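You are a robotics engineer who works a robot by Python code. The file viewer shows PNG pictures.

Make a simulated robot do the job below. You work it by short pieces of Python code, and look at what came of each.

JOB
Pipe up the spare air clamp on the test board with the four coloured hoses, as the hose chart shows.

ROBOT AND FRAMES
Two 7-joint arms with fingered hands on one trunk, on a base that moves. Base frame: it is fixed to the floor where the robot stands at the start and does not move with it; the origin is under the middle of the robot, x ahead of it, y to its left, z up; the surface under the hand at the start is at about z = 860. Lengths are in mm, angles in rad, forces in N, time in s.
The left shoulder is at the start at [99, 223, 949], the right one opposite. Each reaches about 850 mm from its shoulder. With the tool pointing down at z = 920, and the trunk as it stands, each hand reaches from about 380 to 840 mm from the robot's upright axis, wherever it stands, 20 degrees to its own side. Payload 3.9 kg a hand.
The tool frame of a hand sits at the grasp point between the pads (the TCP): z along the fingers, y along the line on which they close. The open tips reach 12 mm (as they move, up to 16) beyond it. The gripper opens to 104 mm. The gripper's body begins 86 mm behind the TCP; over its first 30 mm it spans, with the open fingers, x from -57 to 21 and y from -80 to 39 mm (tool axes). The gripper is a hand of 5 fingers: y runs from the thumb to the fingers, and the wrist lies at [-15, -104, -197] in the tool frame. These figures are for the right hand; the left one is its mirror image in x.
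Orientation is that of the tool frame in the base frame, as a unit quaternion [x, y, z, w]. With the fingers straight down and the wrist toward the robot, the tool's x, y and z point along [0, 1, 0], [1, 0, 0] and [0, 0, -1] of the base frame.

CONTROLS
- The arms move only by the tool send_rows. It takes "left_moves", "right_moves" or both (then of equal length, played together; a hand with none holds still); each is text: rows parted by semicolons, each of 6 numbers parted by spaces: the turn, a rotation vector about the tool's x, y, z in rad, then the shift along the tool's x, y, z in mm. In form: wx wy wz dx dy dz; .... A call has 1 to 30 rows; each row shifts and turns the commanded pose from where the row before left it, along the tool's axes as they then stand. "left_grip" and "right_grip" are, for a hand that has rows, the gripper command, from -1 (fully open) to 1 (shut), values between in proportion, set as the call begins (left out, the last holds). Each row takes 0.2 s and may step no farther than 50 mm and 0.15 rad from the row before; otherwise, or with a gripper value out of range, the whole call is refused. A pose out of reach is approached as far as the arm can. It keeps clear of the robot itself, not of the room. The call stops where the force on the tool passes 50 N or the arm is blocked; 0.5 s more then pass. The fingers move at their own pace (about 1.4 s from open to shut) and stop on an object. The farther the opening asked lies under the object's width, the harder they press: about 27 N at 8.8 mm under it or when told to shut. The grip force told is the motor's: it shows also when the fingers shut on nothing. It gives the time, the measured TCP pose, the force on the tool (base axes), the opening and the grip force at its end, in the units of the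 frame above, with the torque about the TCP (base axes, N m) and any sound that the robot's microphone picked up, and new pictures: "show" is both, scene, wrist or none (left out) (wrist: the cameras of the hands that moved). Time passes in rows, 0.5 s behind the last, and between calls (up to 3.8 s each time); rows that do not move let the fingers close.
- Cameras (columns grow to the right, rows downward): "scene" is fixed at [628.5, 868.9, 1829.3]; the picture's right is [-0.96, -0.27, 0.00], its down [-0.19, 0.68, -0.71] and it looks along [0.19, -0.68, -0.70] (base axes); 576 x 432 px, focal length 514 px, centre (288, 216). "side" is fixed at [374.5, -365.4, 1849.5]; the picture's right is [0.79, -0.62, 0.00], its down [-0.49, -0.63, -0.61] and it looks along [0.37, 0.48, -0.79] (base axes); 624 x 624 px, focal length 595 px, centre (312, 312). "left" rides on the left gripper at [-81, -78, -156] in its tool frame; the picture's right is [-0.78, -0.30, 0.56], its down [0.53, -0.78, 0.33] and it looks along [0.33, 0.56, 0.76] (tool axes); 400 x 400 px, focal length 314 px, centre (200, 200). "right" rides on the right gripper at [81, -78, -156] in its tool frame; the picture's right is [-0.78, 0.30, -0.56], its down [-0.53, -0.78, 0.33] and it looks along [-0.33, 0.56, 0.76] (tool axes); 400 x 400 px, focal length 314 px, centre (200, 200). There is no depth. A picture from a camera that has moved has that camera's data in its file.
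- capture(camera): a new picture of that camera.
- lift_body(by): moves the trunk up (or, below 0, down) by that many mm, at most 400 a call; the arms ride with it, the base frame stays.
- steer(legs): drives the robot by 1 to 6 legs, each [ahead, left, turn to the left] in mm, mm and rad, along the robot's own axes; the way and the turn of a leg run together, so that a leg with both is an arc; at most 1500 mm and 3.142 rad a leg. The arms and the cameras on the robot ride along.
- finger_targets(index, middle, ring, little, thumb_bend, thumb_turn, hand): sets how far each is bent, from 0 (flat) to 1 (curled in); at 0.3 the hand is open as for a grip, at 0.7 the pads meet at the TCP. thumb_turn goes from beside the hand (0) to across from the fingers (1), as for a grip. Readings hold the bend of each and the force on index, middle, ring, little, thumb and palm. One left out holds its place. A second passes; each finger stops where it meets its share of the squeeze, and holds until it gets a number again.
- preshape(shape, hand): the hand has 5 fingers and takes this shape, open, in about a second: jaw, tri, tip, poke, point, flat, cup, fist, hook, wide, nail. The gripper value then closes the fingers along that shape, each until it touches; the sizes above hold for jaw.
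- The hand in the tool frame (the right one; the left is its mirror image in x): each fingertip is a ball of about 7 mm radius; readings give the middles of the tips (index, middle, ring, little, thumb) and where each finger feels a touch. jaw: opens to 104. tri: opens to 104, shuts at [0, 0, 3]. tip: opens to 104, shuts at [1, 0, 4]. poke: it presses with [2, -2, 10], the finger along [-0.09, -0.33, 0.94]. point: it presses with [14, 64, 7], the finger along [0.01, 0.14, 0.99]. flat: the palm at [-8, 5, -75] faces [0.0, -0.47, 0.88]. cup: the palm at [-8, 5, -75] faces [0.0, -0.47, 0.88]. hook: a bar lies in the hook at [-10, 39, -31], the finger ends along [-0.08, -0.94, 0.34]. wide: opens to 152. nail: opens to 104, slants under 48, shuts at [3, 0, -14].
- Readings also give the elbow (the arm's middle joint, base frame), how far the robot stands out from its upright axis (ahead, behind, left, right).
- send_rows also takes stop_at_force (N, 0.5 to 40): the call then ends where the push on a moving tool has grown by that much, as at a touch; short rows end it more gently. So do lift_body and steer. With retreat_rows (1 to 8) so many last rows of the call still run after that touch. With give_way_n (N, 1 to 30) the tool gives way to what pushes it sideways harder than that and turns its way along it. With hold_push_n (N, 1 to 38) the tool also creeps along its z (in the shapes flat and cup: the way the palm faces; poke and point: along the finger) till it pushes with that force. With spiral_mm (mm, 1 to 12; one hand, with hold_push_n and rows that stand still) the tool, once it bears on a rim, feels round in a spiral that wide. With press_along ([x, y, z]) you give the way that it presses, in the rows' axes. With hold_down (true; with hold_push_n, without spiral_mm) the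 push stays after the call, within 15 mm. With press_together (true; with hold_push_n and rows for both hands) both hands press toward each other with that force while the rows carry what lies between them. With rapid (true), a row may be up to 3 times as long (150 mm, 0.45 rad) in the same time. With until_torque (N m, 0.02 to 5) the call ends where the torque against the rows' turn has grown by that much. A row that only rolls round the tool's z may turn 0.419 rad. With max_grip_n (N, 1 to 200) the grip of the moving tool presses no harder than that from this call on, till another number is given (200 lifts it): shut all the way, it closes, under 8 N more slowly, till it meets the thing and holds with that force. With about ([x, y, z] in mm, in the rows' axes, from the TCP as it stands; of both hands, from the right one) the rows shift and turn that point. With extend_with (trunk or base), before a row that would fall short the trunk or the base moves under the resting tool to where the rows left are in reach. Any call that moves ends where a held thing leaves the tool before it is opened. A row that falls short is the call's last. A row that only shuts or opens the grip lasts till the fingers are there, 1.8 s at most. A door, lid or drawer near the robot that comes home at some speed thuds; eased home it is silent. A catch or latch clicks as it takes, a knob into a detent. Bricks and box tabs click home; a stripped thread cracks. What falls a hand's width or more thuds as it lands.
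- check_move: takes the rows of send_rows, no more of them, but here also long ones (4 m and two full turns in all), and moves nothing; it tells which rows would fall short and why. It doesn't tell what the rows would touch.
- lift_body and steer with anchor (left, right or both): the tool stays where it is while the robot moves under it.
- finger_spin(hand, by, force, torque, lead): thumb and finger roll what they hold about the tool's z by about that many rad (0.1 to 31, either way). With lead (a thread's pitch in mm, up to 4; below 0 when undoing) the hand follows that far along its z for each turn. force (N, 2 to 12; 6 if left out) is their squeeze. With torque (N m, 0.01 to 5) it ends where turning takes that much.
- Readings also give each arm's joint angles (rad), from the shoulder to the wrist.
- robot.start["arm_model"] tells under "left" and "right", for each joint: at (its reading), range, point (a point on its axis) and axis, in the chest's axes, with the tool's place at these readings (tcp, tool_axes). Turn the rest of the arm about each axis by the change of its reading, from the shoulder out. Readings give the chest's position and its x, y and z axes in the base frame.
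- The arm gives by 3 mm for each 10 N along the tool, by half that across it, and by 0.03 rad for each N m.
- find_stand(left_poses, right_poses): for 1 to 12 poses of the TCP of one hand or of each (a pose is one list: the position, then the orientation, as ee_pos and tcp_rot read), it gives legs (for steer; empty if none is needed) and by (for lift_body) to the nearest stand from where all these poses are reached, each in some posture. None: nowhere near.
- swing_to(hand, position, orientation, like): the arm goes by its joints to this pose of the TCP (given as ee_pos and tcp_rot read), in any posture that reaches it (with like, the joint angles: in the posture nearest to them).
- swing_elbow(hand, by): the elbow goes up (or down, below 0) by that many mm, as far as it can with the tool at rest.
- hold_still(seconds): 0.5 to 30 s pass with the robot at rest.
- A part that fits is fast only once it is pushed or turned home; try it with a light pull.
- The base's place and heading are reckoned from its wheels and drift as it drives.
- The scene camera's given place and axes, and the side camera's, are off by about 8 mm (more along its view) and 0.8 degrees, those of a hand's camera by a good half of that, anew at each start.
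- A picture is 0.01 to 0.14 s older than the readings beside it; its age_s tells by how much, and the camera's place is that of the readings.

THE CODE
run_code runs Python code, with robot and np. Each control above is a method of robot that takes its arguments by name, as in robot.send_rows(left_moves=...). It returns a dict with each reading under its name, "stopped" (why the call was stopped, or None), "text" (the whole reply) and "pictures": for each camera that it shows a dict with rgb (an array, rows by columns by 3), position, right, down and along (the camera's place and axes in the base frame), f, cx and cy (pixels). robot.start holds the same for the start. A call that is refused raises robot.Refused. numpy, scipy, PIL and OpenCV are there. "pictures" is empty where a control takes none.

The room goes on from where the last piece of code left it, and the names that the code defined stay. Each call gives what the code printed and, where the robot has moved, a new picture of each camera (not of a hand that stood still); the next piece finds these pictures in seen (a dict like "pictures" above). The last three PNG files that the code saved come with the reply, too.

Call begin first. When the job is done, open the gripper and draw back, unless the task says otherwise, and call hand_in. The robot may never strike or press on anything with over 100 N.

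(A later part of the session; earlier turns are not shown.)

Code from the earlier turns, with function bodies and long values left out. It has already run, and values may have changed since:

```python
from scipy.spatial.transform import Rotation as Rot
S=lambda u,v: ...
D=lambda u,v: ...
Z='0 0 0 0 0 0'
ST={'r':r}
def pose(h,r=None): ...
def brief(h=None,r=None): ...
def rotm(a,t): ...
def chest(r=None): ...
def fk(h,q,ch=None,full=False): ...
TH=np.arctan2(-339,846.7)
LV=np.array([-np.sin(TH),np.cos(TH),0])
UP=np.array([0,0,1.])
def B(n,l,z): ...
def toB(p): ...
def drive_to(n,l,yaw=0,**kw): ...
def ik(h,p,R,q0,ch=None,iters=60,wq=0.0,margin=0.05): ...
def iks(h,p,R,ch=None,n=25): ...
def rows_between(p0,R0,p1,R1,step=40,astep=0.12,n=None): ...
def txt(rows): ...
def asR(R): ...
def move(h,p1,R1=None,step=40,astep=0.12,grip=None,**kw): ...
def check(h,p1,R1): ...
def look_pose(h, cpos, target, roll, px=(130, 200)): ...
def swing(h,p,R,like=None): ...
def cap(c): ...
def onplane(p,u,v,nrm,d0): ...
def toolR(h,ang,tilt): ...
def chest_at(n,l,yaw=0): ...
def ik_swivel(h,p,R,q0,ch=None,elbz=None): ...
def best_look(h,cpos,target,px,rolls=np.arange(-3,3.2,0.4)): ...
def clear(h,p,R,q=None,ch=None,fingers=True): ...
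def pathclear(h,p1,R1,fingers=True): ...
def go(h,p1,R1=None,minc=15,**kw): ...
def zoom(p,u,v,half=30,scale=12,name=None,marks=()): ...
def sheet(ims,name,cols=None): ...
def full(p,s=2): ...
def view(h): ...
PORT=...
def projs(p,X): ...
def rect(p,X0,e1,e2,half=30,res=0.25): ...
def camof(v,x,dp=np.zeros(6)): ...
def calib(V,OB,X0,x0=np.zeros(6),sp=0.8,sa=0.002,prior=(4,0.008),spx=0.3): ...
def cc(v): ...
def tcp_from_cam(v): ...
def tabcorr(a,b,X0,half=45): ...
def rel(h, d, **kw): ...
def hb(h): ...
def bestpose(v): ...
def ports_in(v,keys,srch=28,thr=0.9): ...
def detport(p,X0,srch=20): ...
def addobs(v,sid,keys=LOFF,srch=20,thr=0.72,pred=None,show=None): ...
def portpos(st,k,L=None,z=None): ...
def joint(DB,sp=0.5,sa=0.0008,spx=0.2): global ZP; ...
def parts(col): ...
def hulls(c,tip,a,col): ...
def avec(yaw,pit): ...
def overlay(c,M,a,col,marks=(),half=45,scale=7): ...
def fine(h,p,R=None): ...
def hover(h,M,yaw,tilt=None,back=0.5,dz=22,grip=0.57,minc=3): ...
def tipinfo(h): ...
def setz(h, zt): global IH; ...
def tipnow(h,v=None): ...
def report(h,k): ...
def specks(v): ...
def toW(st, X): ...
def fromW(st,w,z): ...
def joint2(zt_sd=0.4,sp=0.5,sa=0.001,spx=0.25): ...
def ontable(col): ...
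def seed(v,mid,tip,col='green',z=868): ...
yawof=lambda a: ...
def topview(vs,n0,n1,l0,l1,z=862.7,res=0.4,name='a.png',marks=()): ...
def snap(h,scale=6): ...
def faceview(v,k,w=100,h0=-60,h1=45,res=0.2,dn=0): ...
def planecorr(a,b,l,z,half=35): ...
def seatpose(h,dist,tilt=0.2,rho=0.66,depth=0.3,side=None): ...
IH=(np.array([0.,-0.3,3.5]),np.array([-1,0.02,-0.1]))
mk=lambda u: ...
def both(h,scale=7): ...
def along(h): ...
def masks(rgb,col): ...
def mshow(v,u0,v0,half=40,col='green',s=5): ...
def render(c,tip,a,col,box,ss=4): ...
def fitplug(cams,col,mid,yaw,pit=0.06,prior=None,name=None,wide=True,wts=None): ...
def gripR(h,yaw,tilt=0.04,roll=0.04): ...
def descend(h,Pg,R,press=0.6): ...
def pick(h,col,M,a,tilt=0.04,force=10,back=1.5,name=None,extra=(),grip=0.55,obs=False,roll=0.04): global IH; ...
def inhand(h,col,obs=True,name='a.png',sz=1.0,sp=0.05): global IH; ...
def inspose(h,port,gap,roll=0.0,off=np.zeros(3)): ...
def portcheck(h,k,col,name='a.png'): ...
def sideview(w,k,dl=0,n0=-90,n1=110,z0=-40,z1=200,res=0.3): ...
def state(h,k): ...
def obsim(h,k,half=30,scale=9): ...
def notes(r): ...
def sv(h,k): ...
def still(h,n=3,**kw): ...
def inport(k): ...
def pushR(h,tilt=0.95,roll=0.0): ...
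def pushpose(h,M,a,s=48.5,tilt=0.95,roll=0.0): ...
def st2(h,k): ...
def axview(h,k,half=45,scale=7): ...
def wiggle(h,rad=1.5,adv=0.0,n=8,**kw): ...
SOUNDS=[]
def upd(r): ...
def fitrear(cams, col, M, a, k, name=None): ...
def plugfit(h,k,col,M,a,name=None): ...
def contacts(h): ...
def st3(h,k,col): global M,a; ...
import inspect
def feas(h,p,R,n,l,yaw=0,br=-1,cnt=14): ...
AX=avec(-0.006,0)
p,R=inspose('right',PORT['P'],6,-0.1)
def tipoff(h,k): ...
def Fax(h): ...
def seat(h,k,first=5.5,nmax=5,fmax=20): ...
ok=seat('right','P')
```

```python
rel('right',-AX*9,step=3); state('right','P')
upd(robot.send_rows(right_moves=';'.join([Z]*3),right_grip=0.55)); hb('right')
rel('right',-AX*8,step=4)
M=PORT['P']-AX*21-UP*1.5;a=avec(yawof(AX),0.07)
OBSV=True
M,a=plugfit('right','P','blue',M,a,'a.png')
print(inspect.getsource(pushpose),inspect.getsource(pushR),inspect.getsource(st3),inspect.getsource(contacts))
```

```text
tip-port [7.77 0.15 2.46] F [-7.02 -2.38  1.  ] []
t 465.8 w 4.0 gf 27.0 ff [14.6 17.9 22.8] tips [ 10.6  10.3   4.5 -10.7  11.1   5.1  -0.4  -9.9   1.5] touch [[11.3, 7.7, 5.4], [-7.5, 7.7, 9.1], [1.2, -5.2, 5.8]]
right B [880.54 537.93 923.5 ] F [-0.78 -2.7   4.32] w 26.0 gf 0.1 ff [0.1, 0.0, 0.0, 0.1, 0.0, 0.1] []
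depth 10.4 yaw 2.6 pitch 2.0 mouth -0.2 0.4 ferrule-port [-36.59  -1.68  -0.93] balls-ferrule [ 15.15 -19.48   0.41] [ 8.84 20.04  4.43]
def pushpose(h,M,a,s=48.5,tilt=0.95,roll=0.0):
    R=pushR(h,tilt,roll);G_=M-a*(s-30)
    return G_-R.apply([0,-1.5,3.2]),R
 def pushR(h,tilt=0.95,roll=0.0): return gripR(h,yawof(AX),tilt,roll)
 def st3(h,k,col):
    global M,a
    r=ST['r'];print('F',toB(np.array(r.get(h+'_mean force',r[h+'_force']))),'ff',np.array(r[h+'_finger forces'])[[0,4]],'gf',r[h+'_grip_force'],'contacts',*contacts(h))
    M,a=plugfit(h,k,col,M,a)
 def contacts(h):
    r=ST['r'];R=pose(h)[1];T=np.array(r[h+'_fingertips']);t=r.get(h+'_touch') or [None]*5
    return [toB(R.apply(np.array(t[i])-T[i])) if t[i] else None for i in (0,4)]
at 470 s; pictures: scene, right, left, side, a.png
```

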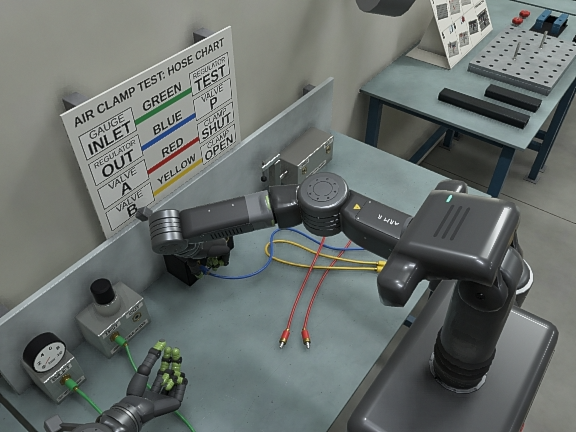

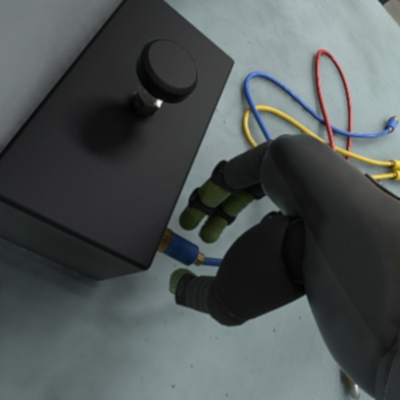

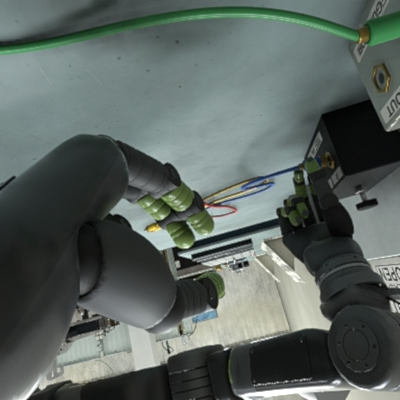

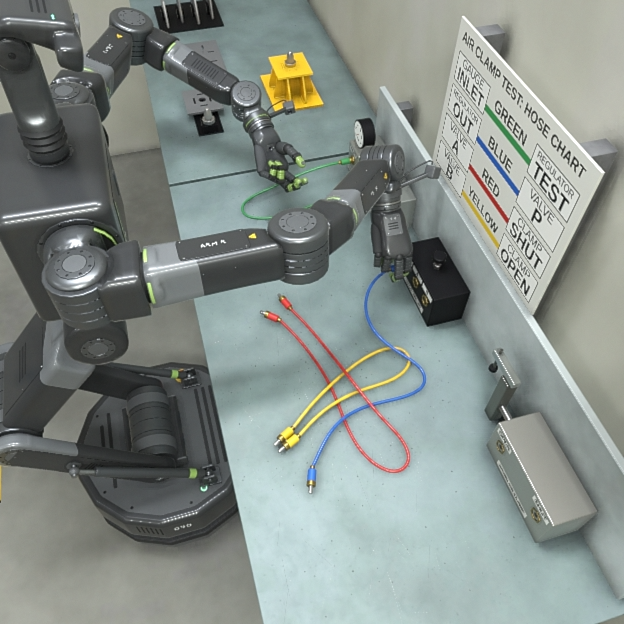

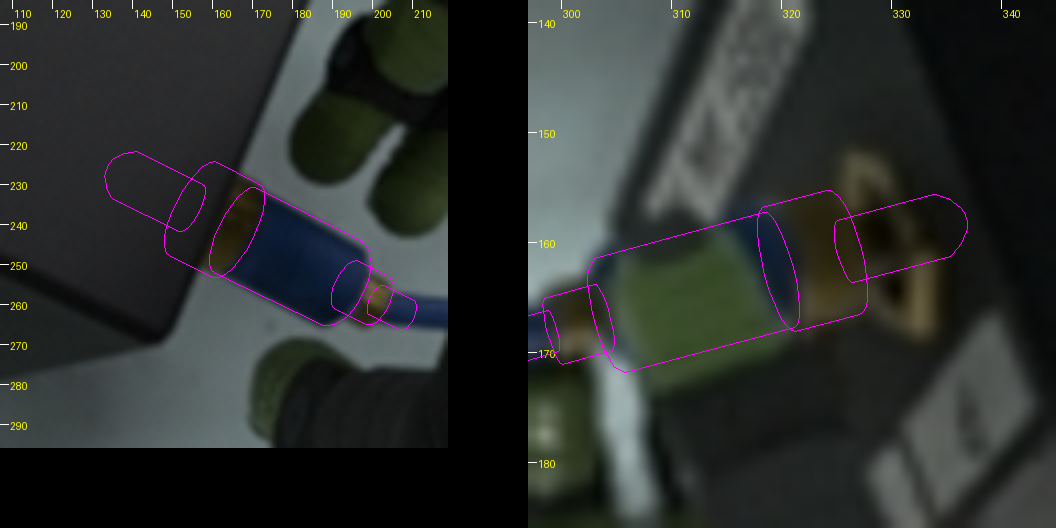

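```python
def regrasp(h,k,col,M,a,x=1.5,z=2.8,force=20):
    global IH
    sg=1 if h=='right' else -1
    R=gripR(h,yawof(a),0.0+np.arcsin(a[2]),0.0)
    p=M-R.apply([sg*x,-0.3,z])
    fine(h,p,R);fine(h,p)
    upd(robot.send_rows(**{h+'_moves':';'.join([Z]*4),h+'_grip':1.0},max_grip_n=force));tipinfo(h)
    M,a=plugfit(h,k,col,M,a,'a.png')
    pp,RR=bestpose(view(h));IH=(RR.inv().apply(M-pp),RR.inv().apply(a));print('in tool',IH[0],IH[1]*100);state(h,k)
    return M,a
a=avec(yawof(a),0.06);M=PORT['P']+a*(9.8-30)
M,a=regrasp('right','P','blue',M,a)
```

```text
t 473.1 w 10.8 gf 20.1 ff [ 8.4  8.9 17.1] tips [  8.7  11.    3.6  -8.   10.9   3.1  -1.1 -12.8   2.4] touch [[8.8, 6.9, 4.0], [-7.9, 5.9, 4.1], [0.1, -7.4, 3.3]]
depth 10.0 yaw 1.7 pitch 4.0 mouth -0.3 0.4 ferrule-port [-36.94  -1.22  -2.19] balls-ferrule [ 25.14 -10.68   2.1 ] [14.42 12.74  2.8 ]
in tool [ 0.88 -0.38  4.09] [99.99  1.2  -0.88]
tip-port [ 9.93 -0.08  1.08] F [-0.35 -0.39  0.18] []
t 473.1 w 10.8 gf 20.1 ff [ 8.4  8.9 17.1] tips [  8.7  11.    3.6  -8.   10.9   3.1  -1.1 -12.8   2.4] touch [[8.8, 6.9, 4.0], [-7.9, 5.9, 4.1], [0.1, -7.4, 3.3]]
at 473 s; pictures: scene, right, side, a.png
```

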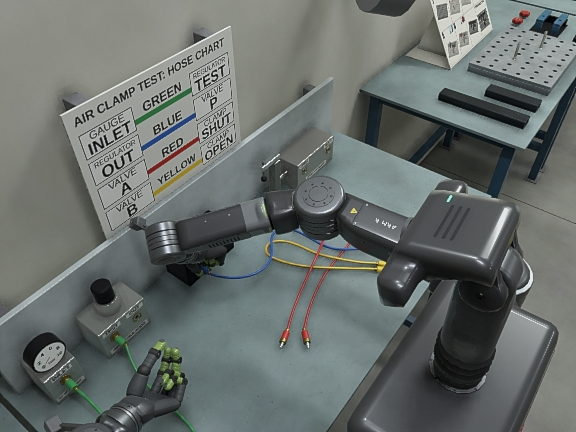

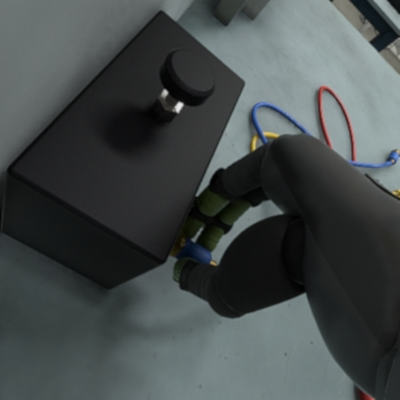

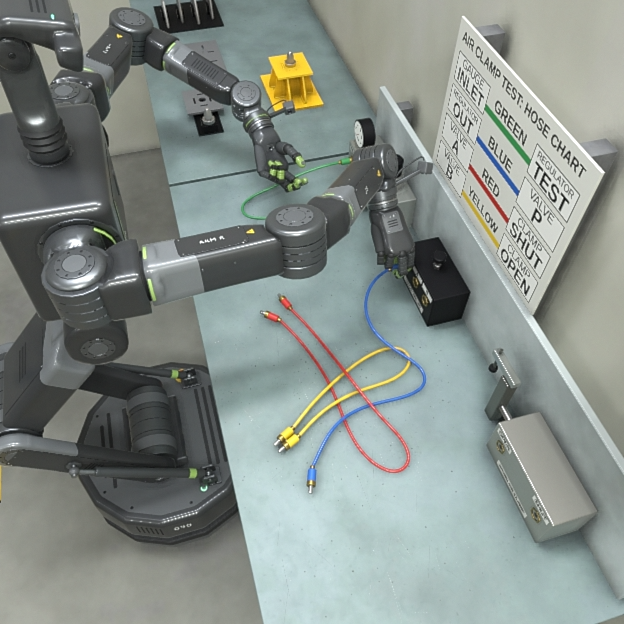

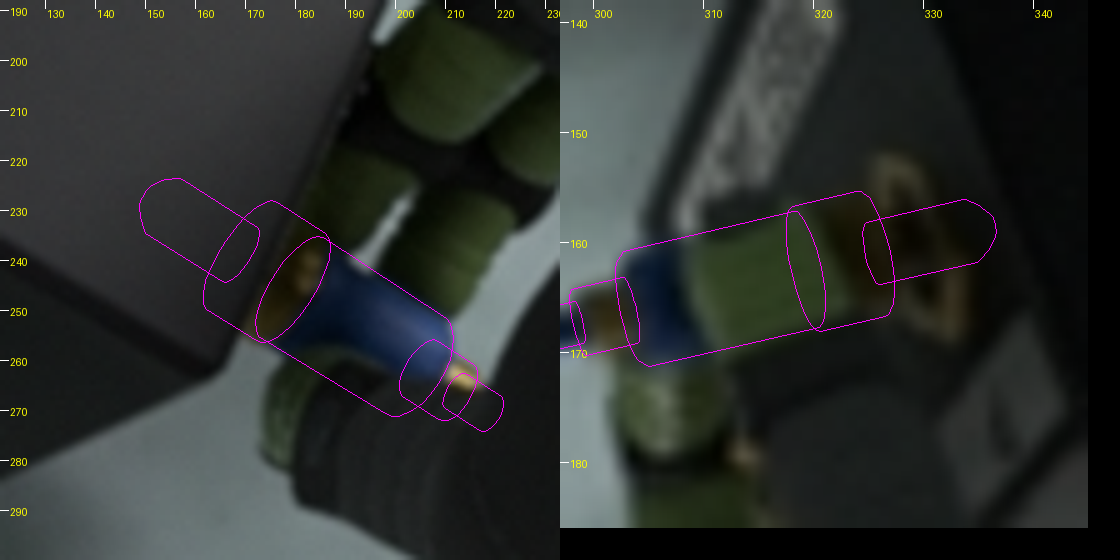

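```python
def straighten(h,k,M,a,frac=0.7):
    pp,RR=bestpose(view(h));cr=np.cross(a,AX)
    Q=Rot.from_rotvec(cr*frac);Q1=Rot.from_rotvec(cr)
    piv=PORT[k]+AX*2
    p1=piv+Q1.apply(pp-piv);R1=Q*RR
    upd(robot.send_rows(**{h+'_moves':txt(rows_between(pp,RR,p1,R1))}))
straighten('right','P',M,a)
M,a=plugfit('right','P','blue',M,a); state('right','P')
n0=len(SOUNDS)
for i in range(4):
    rel('right',AX*3,step=1.6); state('right','P')
    M,a=plugfit('right','P','blue',M,a,'a.png')
    if len(SOUNDS)>n0 or Fax('right')>19: break
```

```text
depth 9.7 yaw 3.2 pitch 1.4 mouth 0.1 0.9 ferrule-port [-37.24  -1.72  -0.03] balls-ferrule [ 24.32 -10.24   0.63] [14.16 13.4   1.84]
tip-port [ 9.09 -0.67  0.77] F [ 0.65 -1.36  0.  ] []
t 473.7 w 10.8 gf 20.0 ff [ 8.7  8.8 16.7] tips [  8.7  11.    3.6  -8.   11.1   4.1  -1.1 -12.8   2.4] touch [[9.1, 7.3, 3.7], [-8.1, 5.7, 4.1], [1.0, -8.6, 2.5]]
tip-port [10.9  -1.1   1.56] F [-4.36 -1.21  0.1 ] []
t 474.5 w 10.5 gf 20.0 ff [ 8.4  9.5 17.5] tips [  8.    9.9   2.7  -8.   11.1   4.1  -1.1 -12.5   2. ] touch [[8.2, 6.9, 4.7], [-7.5, 6.9, 4.5], [-1.2, -7.9, 2.7]]
depth 9.4 yaw 5.2 pitch 1.0 mouth -0.3 0.7 ferrule-port [-37.47  -3.47  -0.01] balls-ferrule [25.63 -7.89  2.38] [16.2  14.38  3.05]
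tip-port [12.7  -1.46  0.66] F [-8.97 -2.62 -1.1 ] []
t 475.3 w 10.5 gf 19.9 ff [ 8.3 10.1 17. ] tips [  8.    9.9   2.7  -8.   11.1   4.1  -2.2 -13.5   2.2] touch [[8.9, 6.3, 4.2], [-8.4, 5.7, 4.7], [-1.5, -7.8, 2.5]]
depth 10.0 yaw 6.2 pitch 0.7 mouth -0.1 0.2 ferrule-port [-36.83  -3.88  -0.24] balls-ferrule [26.76 -7.77  1.83] [16.28 15.5   2.32]
tip-port [14.56 -0.7   1.23] F [-11.1  -2.4   0.9] []
t 476.2 w 11.0 gf 20.3 ff [11.   9.1 16.9] tips [  8.    9.9   2.7 -11.1  11.2   5.   -3.7 -13.2   2.4] touch [[8.0, 6.9, 4.2], [-10.8, 5.9, 4.0], [-2.9, -7.5, 3.1]]
depth 9.9 yaw 4.6 pitch 1.9 mouth -0.0 0.9 ferrule-port [-36.93  -2.75  -0.32] balls-ferrule [28.73 -8.17  2.47] [16.74 14.78  2.74]
tip-port [15.59 -1.48  1.18] F [-15.1   -2.38  -0.3 ] []
t 476.7 w 10.4 gf 19.9 ff [11.2  8.9 15.6] tips [  8.    9.9   2.7  -9.1  11.8   4.1  -3.7 -13.2   2.4] touch [[8.2, 7.3, 4.1], [-8.7, 5.7, 4.2], [-3.6, -8.6, 3.1]]
depth 11.1 yaw 5.2 pitch 0.7 mouth -0.2 1.0 ferrule-port [-35.77  -3.21   0.57] balls-ferrule [28.57 -8.41  1.46] [16.65 14.57  1.76]
at 477 s; pictures: scene, right, side, a.png
```

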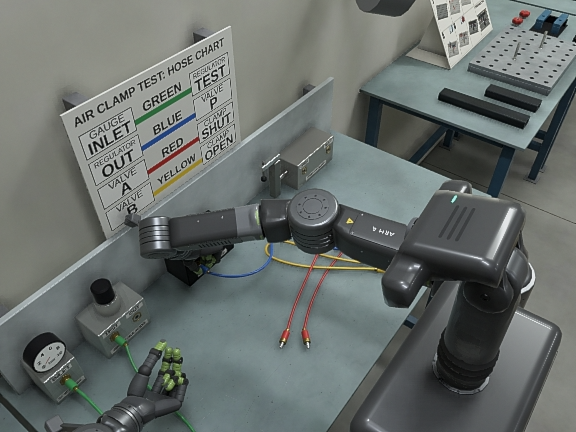

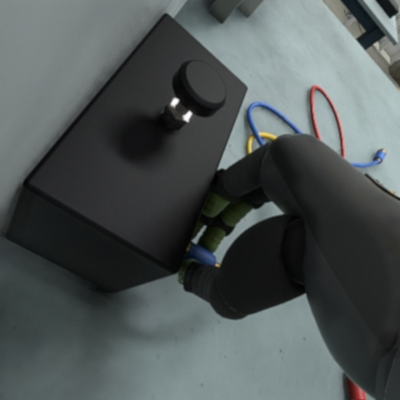

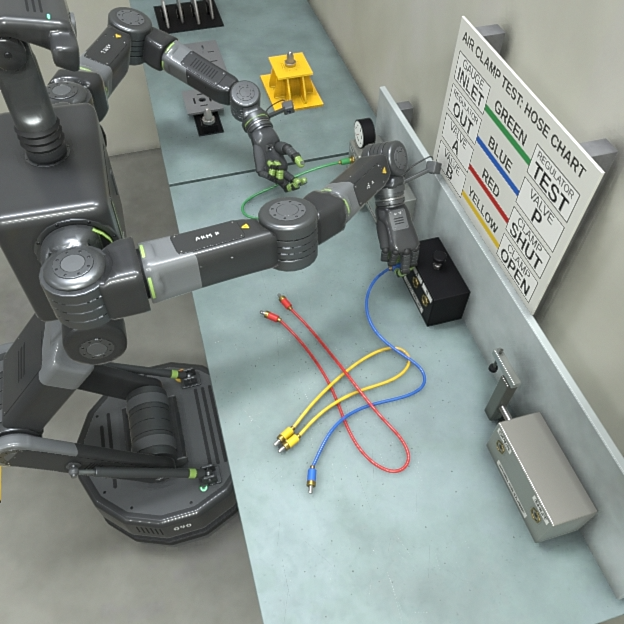

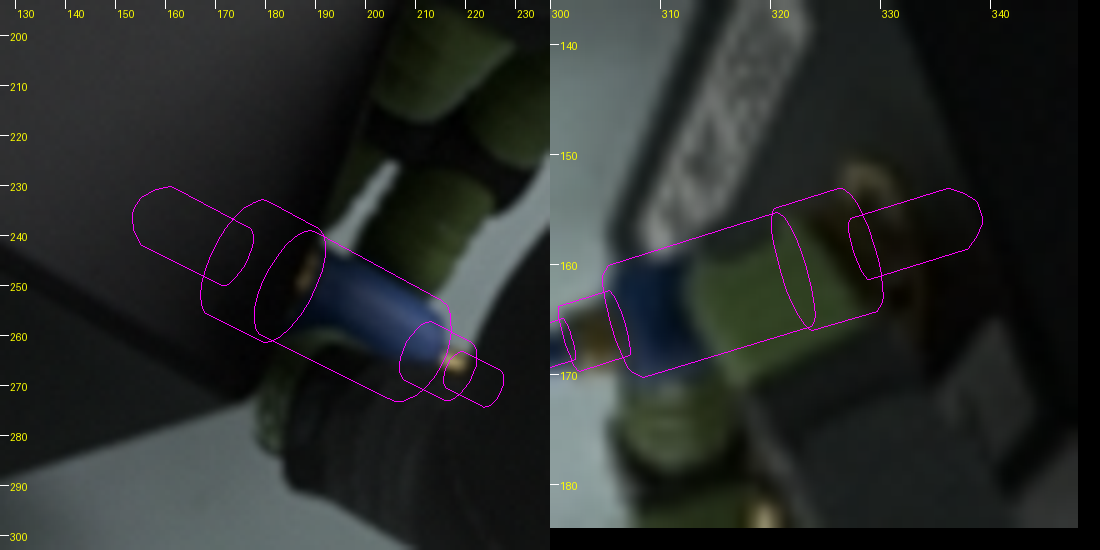

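```python
rel('right',-AX*9,step=3); hb('right')
upd(robot.send_rows(right_moves=';'.join([Z]*3),right_grip=0.55))
rel('right',-AX*10+UP*4,step=5)
rel('right',-AX*30+UP*50,step=20)
go('right',B(790,540,985),pushR('right'),minc=10)
r=upd(robot.preshape(shape='tip',hand='right'))
upd(robot.send_rows(right_moves=';'.join([Z]*2),right_grip=0.55))
M=PORT['P']-AX*20.5-UP*1.5;a=avec(yawof(AX),0.07)
p,R=pushpose('right',M,a,49)
go('right',p+UP*22-AX*12,R,minc=3)
M,a=plugfit('right','P','blue',M,a,'a.png')
print(ST['r']['right_joint angles'])
```

```text
right B [887.99 539.51 920.6 ] F [-1.02 -1.49 -0.8 ] w 10.2 gf 19.9 ff [9.3, 8.0, 0.0, 0.1, 16.1, 0.0] []
   >> ['right hand out of reach, approached as far as the arm can: row 5 (row 5: joint 6, 7 at its end (1 is at the shoulder); short by 7.0 mm and 0.105 rad)']
off by [27.29 -0.68 -5.3 ] 0.4550126800965938
   >> ['right hand out of reach, approached as far as the arm can: row 1 (row 1: joint 6, 7 at its end (1 is at the shoulder); short by 11.0 mm and 0.087 rad)']
off by [-30.44   0.3   40.77] 0.4333463993850768
depth 10.7 yaw 1.4 pitch 2.5 mouth 0.1 0.0 ferrule-port [-36.29  -0.58  -1.57] balls-ferrule [-45.33 -18.4   60.06] [-46.12  19.99  61.35]
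[1.625, 0.279, -1.693, 1.653, 0.979, -2.011, 3.014]
at 487 s; pictures: scene, right, side, a.png
```

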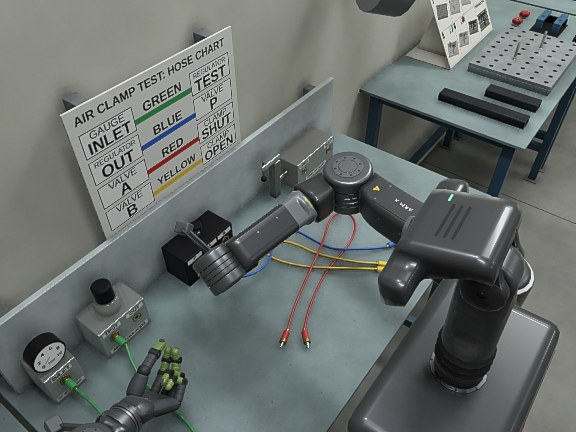

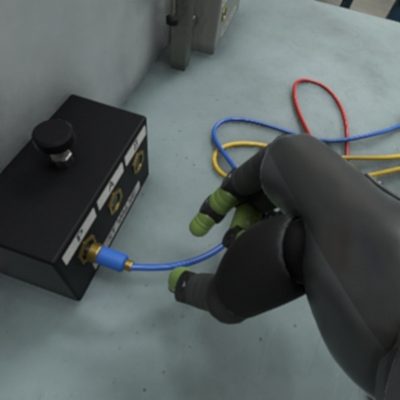

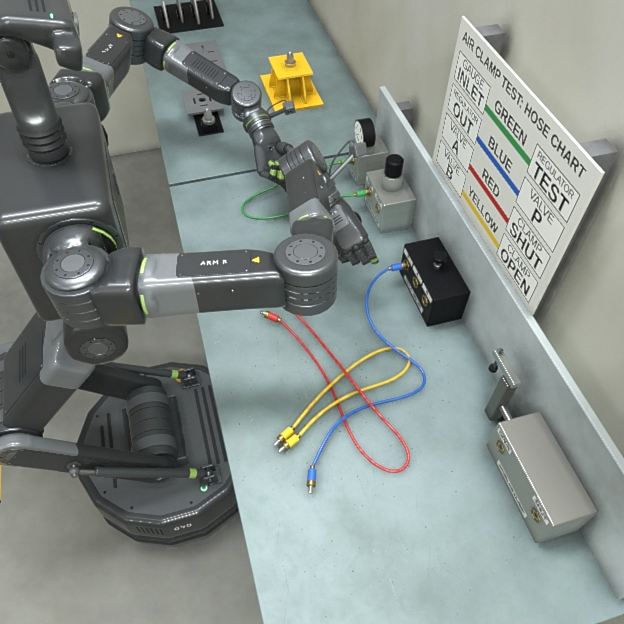

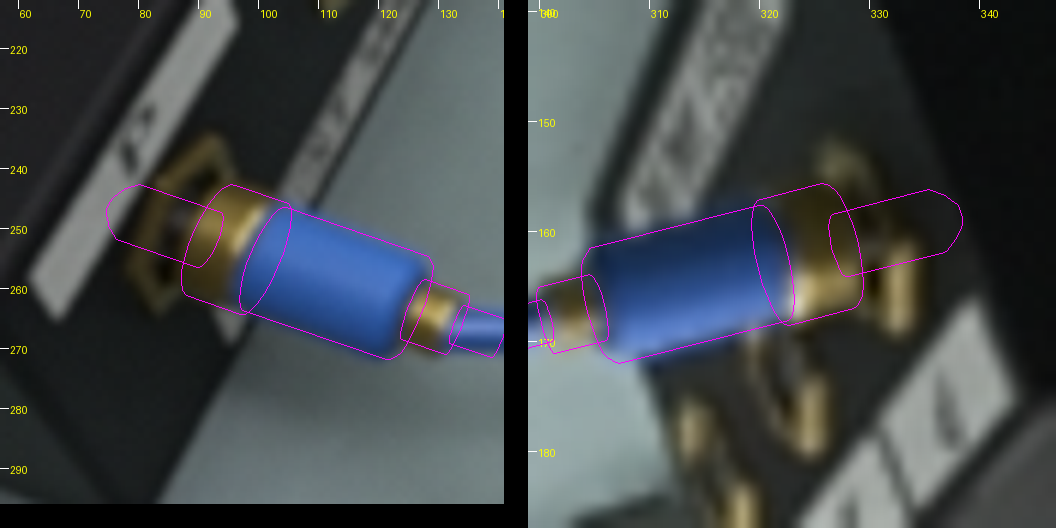

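```python
def feas2(h,p,R,ch=None,br=-1,cnt=16):
    s=[x for x in iks(h,p,asR(R).as_matrix(),ch,cnt) if (br==0 or x[1][5]*br>0)]
    return (round(float(s[0][0]),2),s[0][1].round(2),toB(s[0][2]).round()) if s else None
for t in (0.5,0.65,0.8,0.95):
    for ro in (0,-0.25):
        p,R=pushpose('right',M,a,49,t,ro)
        print(t,ro,feas2('right',p,R),feas2('right',p,R,br=1))
```

```text
0.5 0 (0.09, array([ 1.52,  0.21, -1.74,  1.39,  0.88, -1.85,  2.92]), array([ 632.,  375., 1143.])) (0.22, array([ 1.59,  0.19, -1.84,  1.39, -2.17,  1.79, -0.18]), array([ 633.,  380., 1163.]))
0.5 -0.25 (0.07, array([ 0.69, -0.33, -0.18,  1.5 , -0.71, -1.84,  1.81]), array([511., 532., 940.])) (0.16, array([ 1.3 ,  0.33, -1.35,  1.5 , -2.45,  1.85, -0.33]), array([ 611.,  335., 1082.]))
0.65 0 (0.11, array([ 0.7 , -0.13, -0.57,  1.48, -0.67, -1.9 ,  2.06]), array([520., 477., 929.])) (0.27, array([ 1.64,  0.19, -1.97,  1.48, -2.19,  1.73,  0.02]), array([ 634.,  381., 1178.]))
0.65 -0.25 (0.11, array([ 0.6 , -0.3 , -0.26,  1.58, -0.72, -1.76,  1.93]), array([492., 524., 921.])) (0.11, array([ 1.15,  0.32, -1.23,  1.58, -2.71,  1.9 , -0.3 ]), array([ 596.,  337., 1040.]))
0.8 0 (0.24, array([ 0.59, -0.16, -0.54,  1.54, -0.82, -1.76,  2.11]), array([492., 486., 909.])) (0.17, array([ 1.52,  0.23, -1.87,  1.54, -2.45,  1.84,  0.09]), array([ 630.,  369., 1139.]))
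0.8 -0.25 (0.22, array([ 1.76,  0.25, -2.13,  1.64,  0.97, -1.48, -2.79]), array([ 628.,  359., 1213.])) (0.12, array([ 1.2 ,  0.35, -1.38,  1.64, -2.75,  1.86, -0.1 ]), array([ 598.,  329., 1052.]))
0.95 0 (0.21, array([ 0.64,  0.01, -0.76,  1.57, -0.69, -1.8 ,  2.38]), array([505., 434., 912.])) (0.27, array([ 0.59, -0.05, -0.68,  1.57,  2.37,  1.74, -0.82]), array([492., 451., 904.]))
0.95 -0.25 (0.11, array([ 1.4 ,  0.35, -1.73,  1.67,  0.51, -1.77, -2.9 ]), array([ 616.,  330., 1106.])) (0.31, array([ 0.53, -0.09, -0.53,  1.67,  2.48,  1.68, -0.8 ]), array([478., 462., 896.]))
at 487 s; pictures: none, as the robot has not moved
```

```python
R=gripR('right',np.radians(20),0.5,0)
pf=B(700,400,1080)
go('right',B(760,480,1020),R); go('right',pf,R); print(ST['r']['right_joint angles'])
q=np.array(ST['r']['right_joint angles']);ql=q.copy();ql[4]-=np.pi;ql[5]*=-1;ql[6]-=np.pi
r=swing('right',pf,R,like=ql); print(r['right_joint angles']); hb('right')
```

```text
[1.965, 0.958, -1.642, 2.393, 1.152, -1.93, 2.691]
[2.044, 0.96, -1.737, 2.403, -1.983, 1.885, -0.431]
right B [ 700.76  399.38 1080.5 ] F [ 0.65  0.26 -0.4 ] w 24.0 gf 0.2 ff [0.0, 0.0, 0.0, 0.1, 0.0, 0.1] []
at 496 s; pictures: scene, right, side
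```

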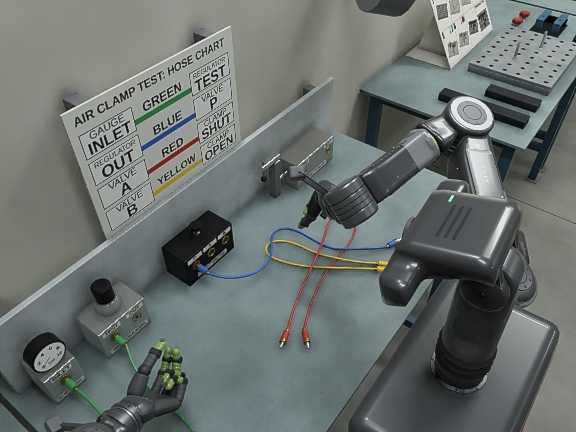

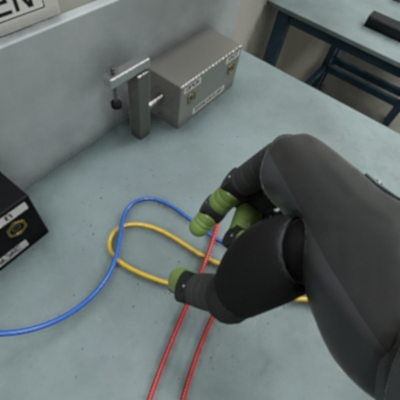

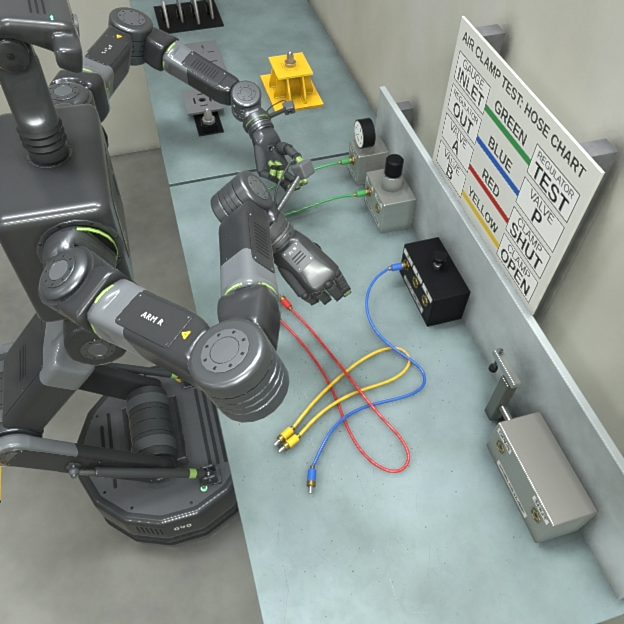

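```python
p,R=pushpose('right',M,a,49,0.9,0)
pa=p+UP*50-AX*40
print(check('right',pa,R)[:200])
go('right',pa,R,minc=3)
print(ST['r']['right_joint angles'])
print(check('right',p,R)[:200])
go('right',p+UP*14-AX*6,R,minc=0)
M,a=plugfit('right','P','blue',M,a,'a.png')
print(ST['r']['right_joint angles']); hb('right')
```

```text
every row is in reach
right fingertips at the last pose, as now bent (base frame): [[962.0, 175.0, 962.0], [928.0, 214.0, 987.0], [914.0, 222.0, 979.0], [904.0, 229.0, 975.0], [976.0, 211.0, 963.0]]
[1.794, 0.192, -2.086, 1.796, -2.218, 1.847, 0.389]
every row is in reach
right fingertips at the last pose, as now bent (base frame): [[1000.0, 160.0, 912.0], [967.0, 198.0, 937.0], [953.0, 207.0, 929.0], [942.0, 214.0, 925.0], [1014.0, 196.0, 913.0]]
depth 10.4 yaw 1.7 pitch 1.6 mouth -0.1 0.9 ferrule-port [-36.56  -0.96  -0.1 ] balls-ferrule [ -4.78 -19.9   11.55] [-5.53 18.49 12.66]
[1.719, 0.154, -2.131, 1.621, -2.281, 1.74, 0.339]
right B [860.75 537.87 929.1 ] F [ 0.71 -0.69  0.6 ] w 24.0 gf 0.1 ff [0.1, 0.0, 0.0, 0.0, 0.0, 0.0] []
at 499 s; pictures: scene, right, side, a.png
```

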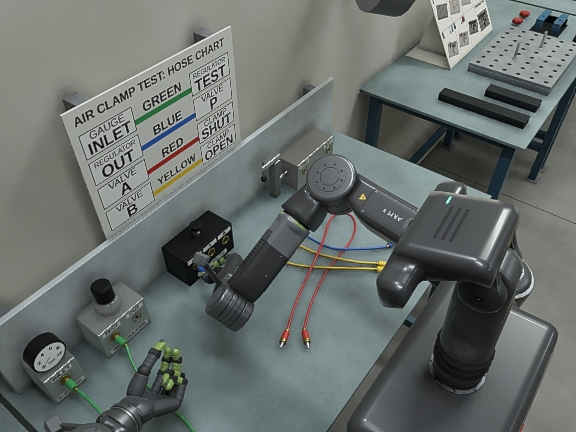

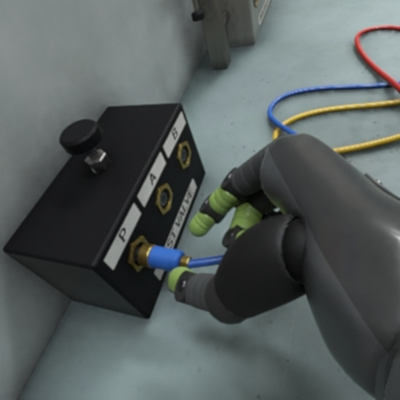

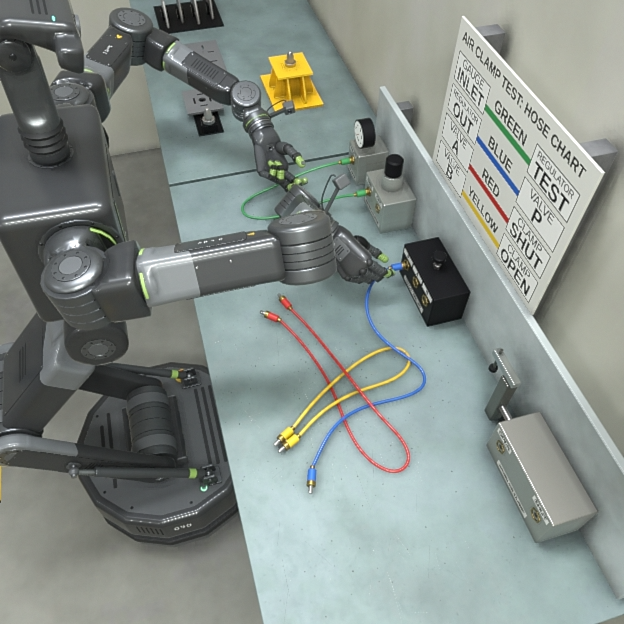

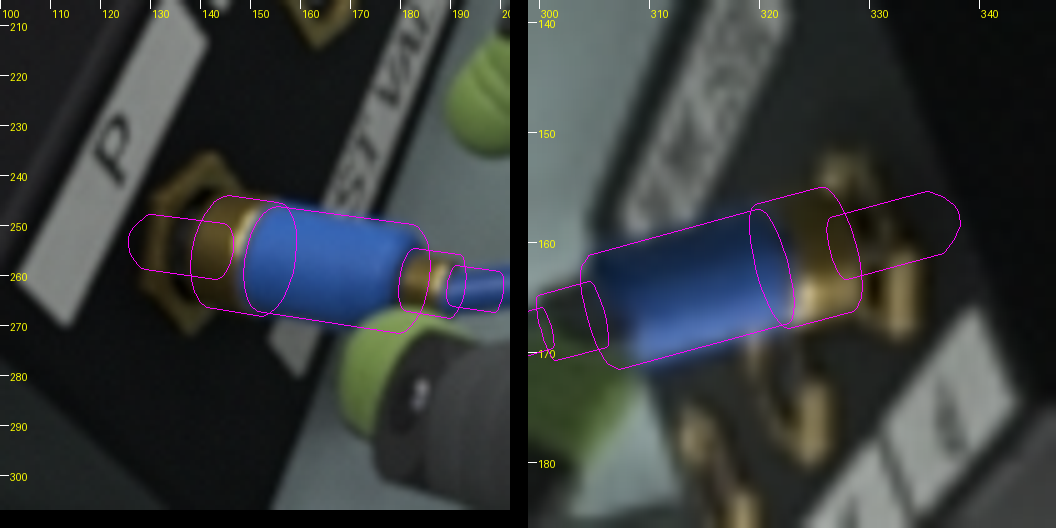

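```python
p,R=pushpose('right',M,a,49,0.9,0)
fine('right',p+UP*0.3,R); fine('right',p+UP*0.3)
M,a=plugfit('right','P','blue',M,a); hb('right')
upd(robot.send_rows(right_moves=';'.join([Z]*4),right_grip=1.0,max_grip_n=27))
st3('right','P','blue'); axview('right','P')
```

```text
depth 10.9 yaw 0.9 pitch 0.7 mouth 0.2 0.9 ferrule-port [-36.13  -0.19   0.43] balls-ferrule [ -0.64 -20.53  -1.16] [-1.07 17.88 -0.09]
right B [864.26 537.44 916.1 ] F [ 0.74 -0.24  0.4 ] w 24.0 gf 0.1 ff [0.0, 0.0, 0.0, 0.0, 0.0, 0.0] []
F [-0.22 -0.01  0.24] ff [10.3  8.4] gf 12.3 contacts [0.51 3.79 0.26] [-0.39 -5.8  -1.52]
depth 10.7 yaw 2.9 pitch 0.2 mouth -0.1 0.6 ferrule-port [-36.31  -1.75   0.49] balls-ferrule [ 1.03 -7.9  -0.55] [-0.46 10.52  0.72]
at 504 s; pictures: scene, right, side
```

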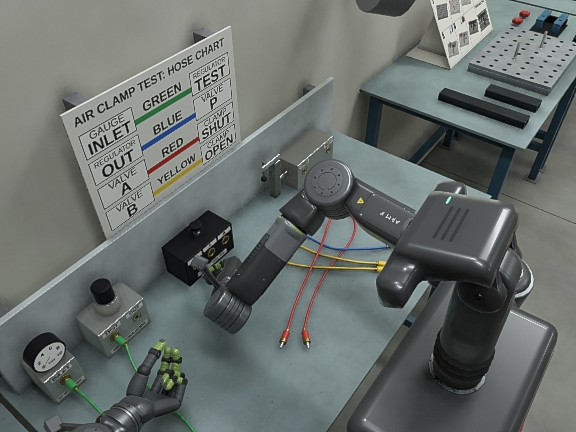

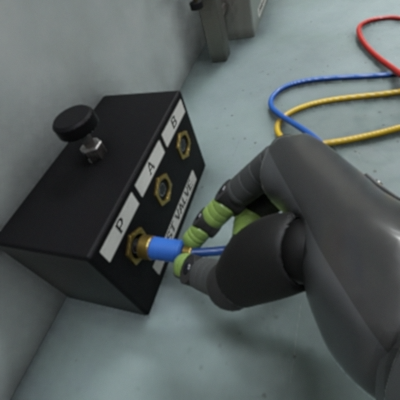

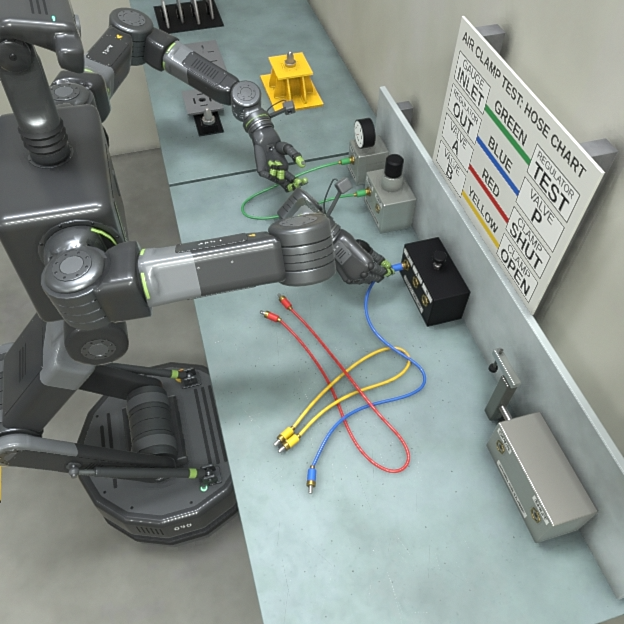

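```python
def pushloop(h,k,col,n=6,fmax=24,step=3.0,zb=0.0):
    global M,a
    n0=len(SOUNDS);e=np.cross(UP,AX)
    for i in range(n):
        d=M-a*17-PORT[k]
        c=-e*np.clip(d@e,-2,2)*0.7-UP*np.clip(d[2]-zb,-2,2)*0.5
        rel(h,c+AX*(step if i else 1.0),step=2.0); st3(h,k,col)
        if len(SOUNDS)>n0 or Fax(h)>fmax: break
    return len(SOUNDS)>n0
print(pushloop('right','P','blue'))
M,a=plugfit('right','P','blue',M,a,'a.png')
```

```text
F [-2.67 -0.32 -1.1 ] ff [11.4  8.1] gf 16.0 contacts [-0.64  3.71 -0.09] [-0.47 -5.5  -1.59]
depth 10.8 yaw 3.5 pitch 0.6 mouth -0.1 0.5 ferrule-port [-36.1   -2.05   0.13] balls-ferrule [ 1.18 -6.93  0.04] [-0.64 11.5   0.7 ]
F [-6.07 -2.32  2.1 ] ff [25.1 17.5] gf 26.9 contacts [ 0.14  4.6  -0.58] [ 0.81 -5.02 -0.95]
depth 9.4 yaw 3.1 pitch 3.5 mouth -0.1 0.8 ferrule-port [-37.47  -1.93  -1.51] balls-ferrule [ 0.95 -6.99  1.18] [-0.2  10.13  1.18]
F [-12.4   -2.92   0.5 ] ff [28.3 17.2] gf 26.9 contacts [ 0.48  3.09 -0.6 ] [-0.92 -4.89 -1.5 ]
depth 8.7 yaw -2.6 pitch -0.3 mouth 0.0 0.7 ferrule-port [-38.28   1.99   0.91] balls-ferrule [ 2.09 -9.14 -0.77] [ 0.97  7.98 -0.78]
F [-17.49  -2.59   2.1 ] ff [30.  17.5] gf 27.0 contacts [ 1.3   2.68 -0.37] [-2.05 -4.97 -1.61]
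depth 8.3 yaw -1.8 pitch -1.7 mouth 0.0 0.7 ferrule-port [-38.66   1.45   1.88] balls-ferrule [ 2.96 -8.94 -1.63] [ 1.86  8.18 -1.61]
   >> ['heard: snap']
F [-14.39  -2.53   3.  ] ff [29.8 17.9] gf 26.8 contacts [1.18 3.18 0.25] [-0.72 -4.09 -0.13]
depth 11.9 yaw -2.0 pitch -2.5 mouth -0.6 0.3 ferrule-port [-35.05   0.85   1.82] balls-ferrule [ 3.33 -9.75 -2.55] [ 1.31  6.59 -3.48]
True
depth 12.3 yaw -1.6 pitch -2.7 mouth -0.2 0.4 ferrule-port [-34.63   0.92   2.03] balls-ferrule [ 3.14 -9.65 -2.63] [ 1.12  6.69 -3.56]
at 508 s; pictures: scene, right, side, a.png
```

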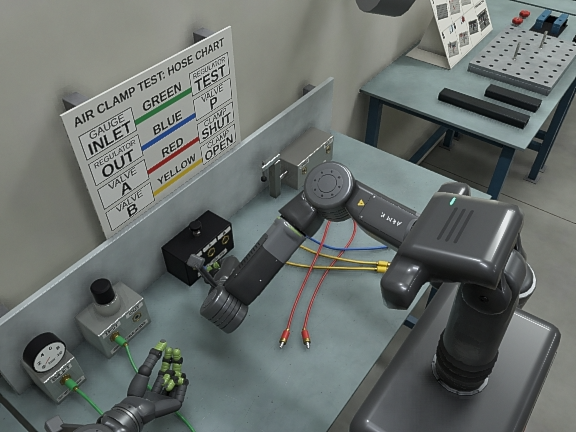

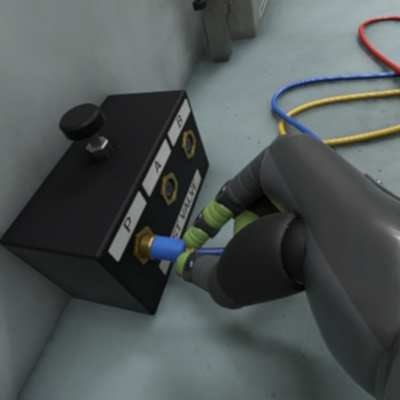

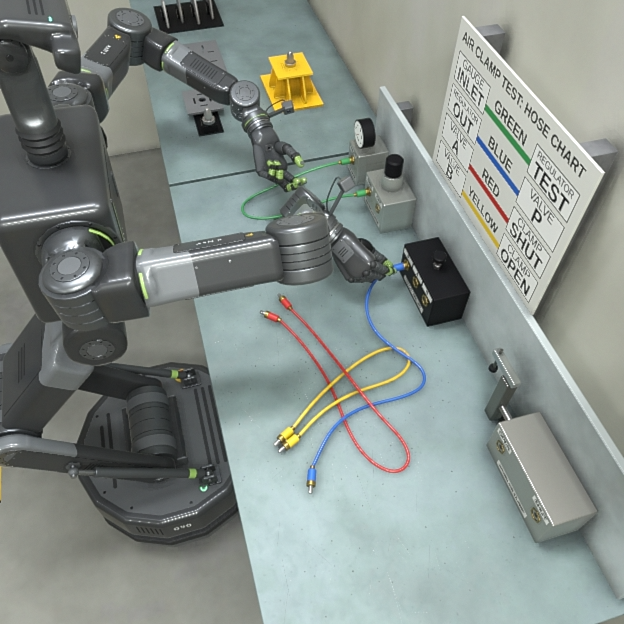

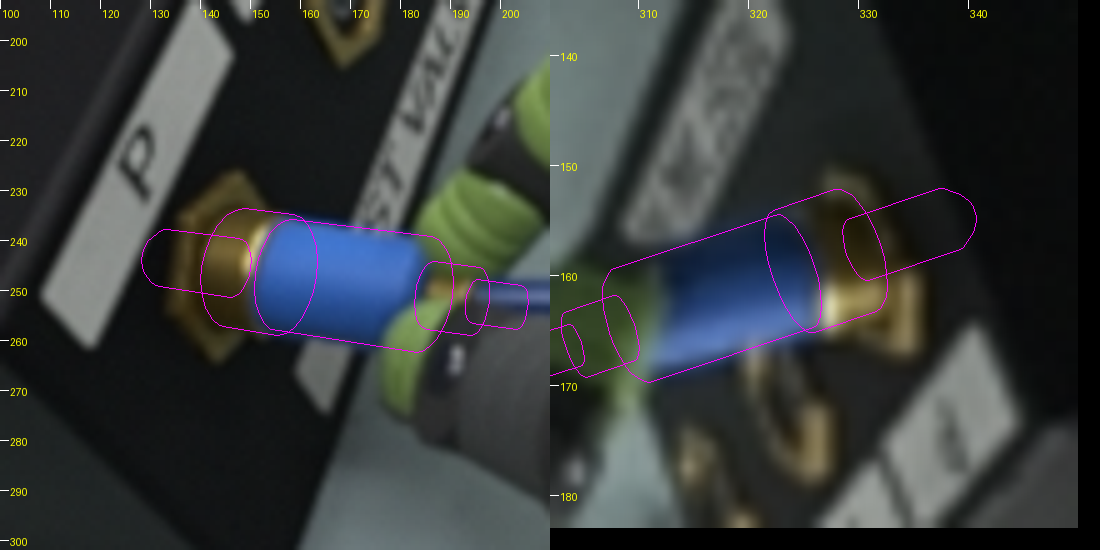

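```python
def release(h,k,col,back=7,pull=4):
    global M,a
    rel(h,-AX*back,step=3.5); hb(h)
    rel(h,-AX*pull,step=2); print('pull',round(-Fax(h),1)); 
    rel(h,AX*(pull-1),step=3)
    upd(robot.send_rows(**{h+'_moves':';'.join([Z]*3),h+'_grip':0.55}))
    rel(h,-AX*8+UP*22,step=8)
    M=PORT[k]-AX*16.3;a=AX.copy()
    M,a=plugfit(h,k,col,M,a,'a.png')
release('right','P','blue')
```

```text
right B [869.21 539.32 915.8 ] F [-2.65 -2.25  1.8 ] w 2.0 gf 26.6 ff [25.0, 0.0, 0.0, 0.0, 16.2, 0.0] []
pull 4.1
depth 14.0 yaw 1.2 pitch 1.2 mouth -0.2 0.3 ferrule-port [-32.96  -0.66  -0.39] balls-ferrule [ -7.33 -17.18  20.78] [-7.1  20.62 22.1 ]
at 513 s; pictures: scene, right, side, a.png
```

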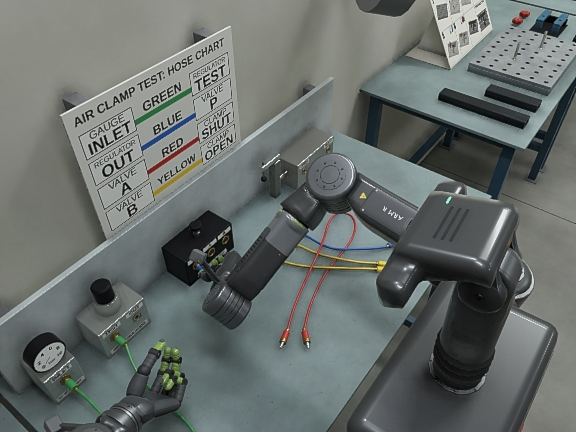

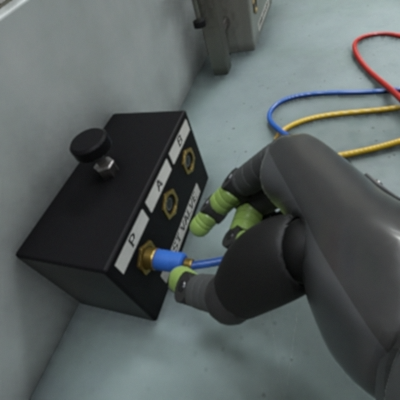

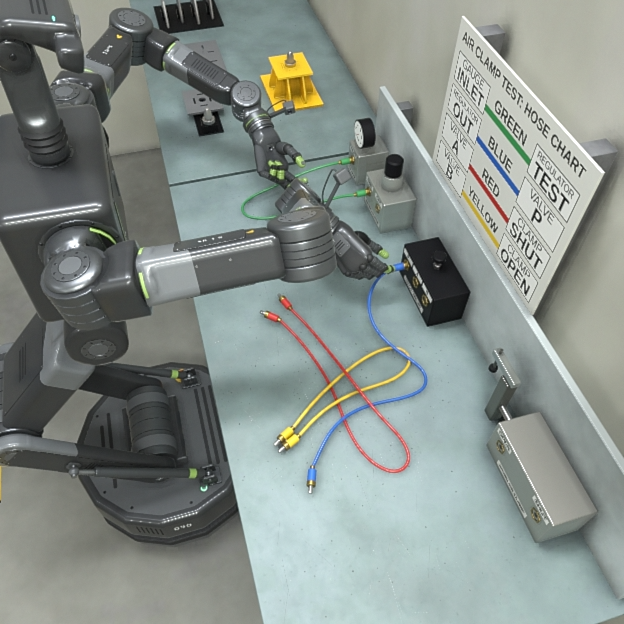

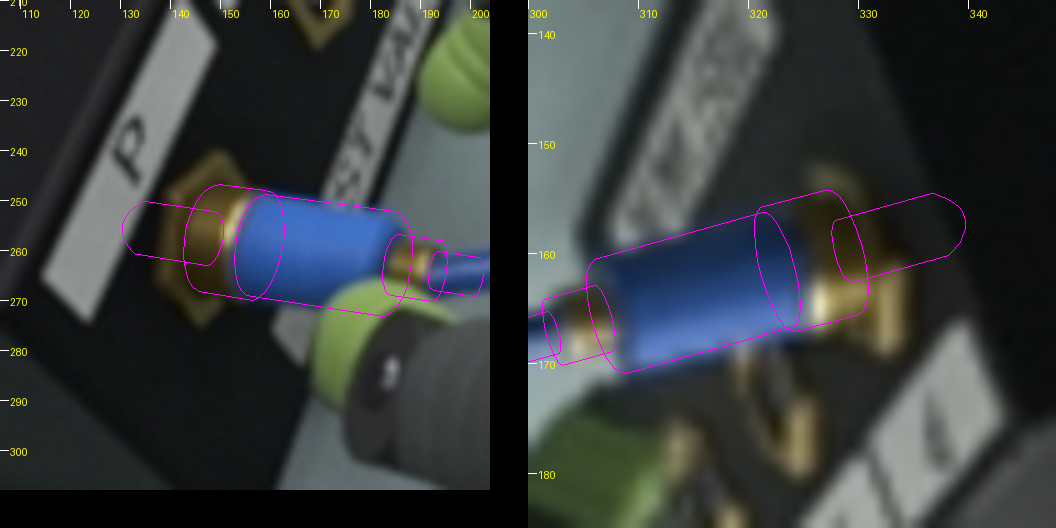

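```python
def base():
    x,y,th=ST['r']['robot x, y, heading'];b=toB(np.array([x,y,0]));return b[0],b[1],th-TH
rel('right',-AX*40+UP*50,step=25)
go('right',B(740,480,1010),gripR('right',np.radians(50),0.2))
r=upd(robot.preshape(shape='tri',hand='right'))
upd(robot.send_rows(right_moves=';'.join([Z]*2),right_grip=0.5,max_grip_n=10))
go('left',B(680,1000,1080),gripR('left',np.radians(-50),0.1))
print(base())
for n,l in [(200,560),(200,480),(200,400),(150,480),(150,400),(250,400)]:
    print(n,l,feas('right',B(660,545,872),gripR('right',np.radians(115)),n,l,br=1,cnt=12))
for n,l in [(290,220),(250,200),(200,200)]:
    print('SHUT',n,l,feas('right',PORT['SHUT']-AX*19,gripR('right',0,0.04,-0.1),n,l,br=1,cnt=12),feas('right',PORT['SHUT']-AX*35,pushR('right',0.9),n,l,br=1,cnt=12))
```

```text
(np.float64(287.9320775956937), np.float64(648.9133445163748), np.float64(0.006832143160089732))
200 560 (np.float64(0.12), array([ 0.67,  0.28, -0.79,  1.93, -2.74,  1.49, -2.62]))
200 480 (np.float64(0.05), array([ 0.77,  0.12, -0.95,  1.78, -2.81,  1.49, -2.49]))
200 400 (np.float64(0.36), array([ 1.29,  0.05, -1.55,  1.57, -2.5 ,  1.23, -1.95]))
150 480 (np.float64(0.11), array([ 0.85,  0.09, -0.92,  1.59, -2.76,  1.39, -2.56]))
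150 400 (np.float64(0.41), array([ 1.45,  0.01, -1.71,  1.37, -2.32,  1.02, -1.96]))
250 400 (np.float64(0.08), array([ 0.95,  0.01, -1.27,  1.73, -2.78,  1.5 , -2.14]))
SHUT 290 220 (np.float64(0.39), array([ 1.8 ,  0.28, -2.17,  1.06, -1.57,  1.53, -0.82])) (np.float64(0.1), array([ 1.39,  0.58, -1.75,  1.74, -2.76,  1.78, -0.01]))
SHUT 250 200 (np.float64(0.12), array([ 1.2 , -0.28,  0.3 ,  0.7 ,  2.18,  1.77, -1.66])) (np.float64(0.15), array([ 1.43,  0.47, -1.78,  1.55, -2.71,  1.69, -0.04]))
SHUT 200 200 None (np.float64(0.14), array([ 1.41,  0.38, -1.74,  1.31, -2.72,  1.57, -0.13]))
at 524 s; pictures: scene, right, left, side
```

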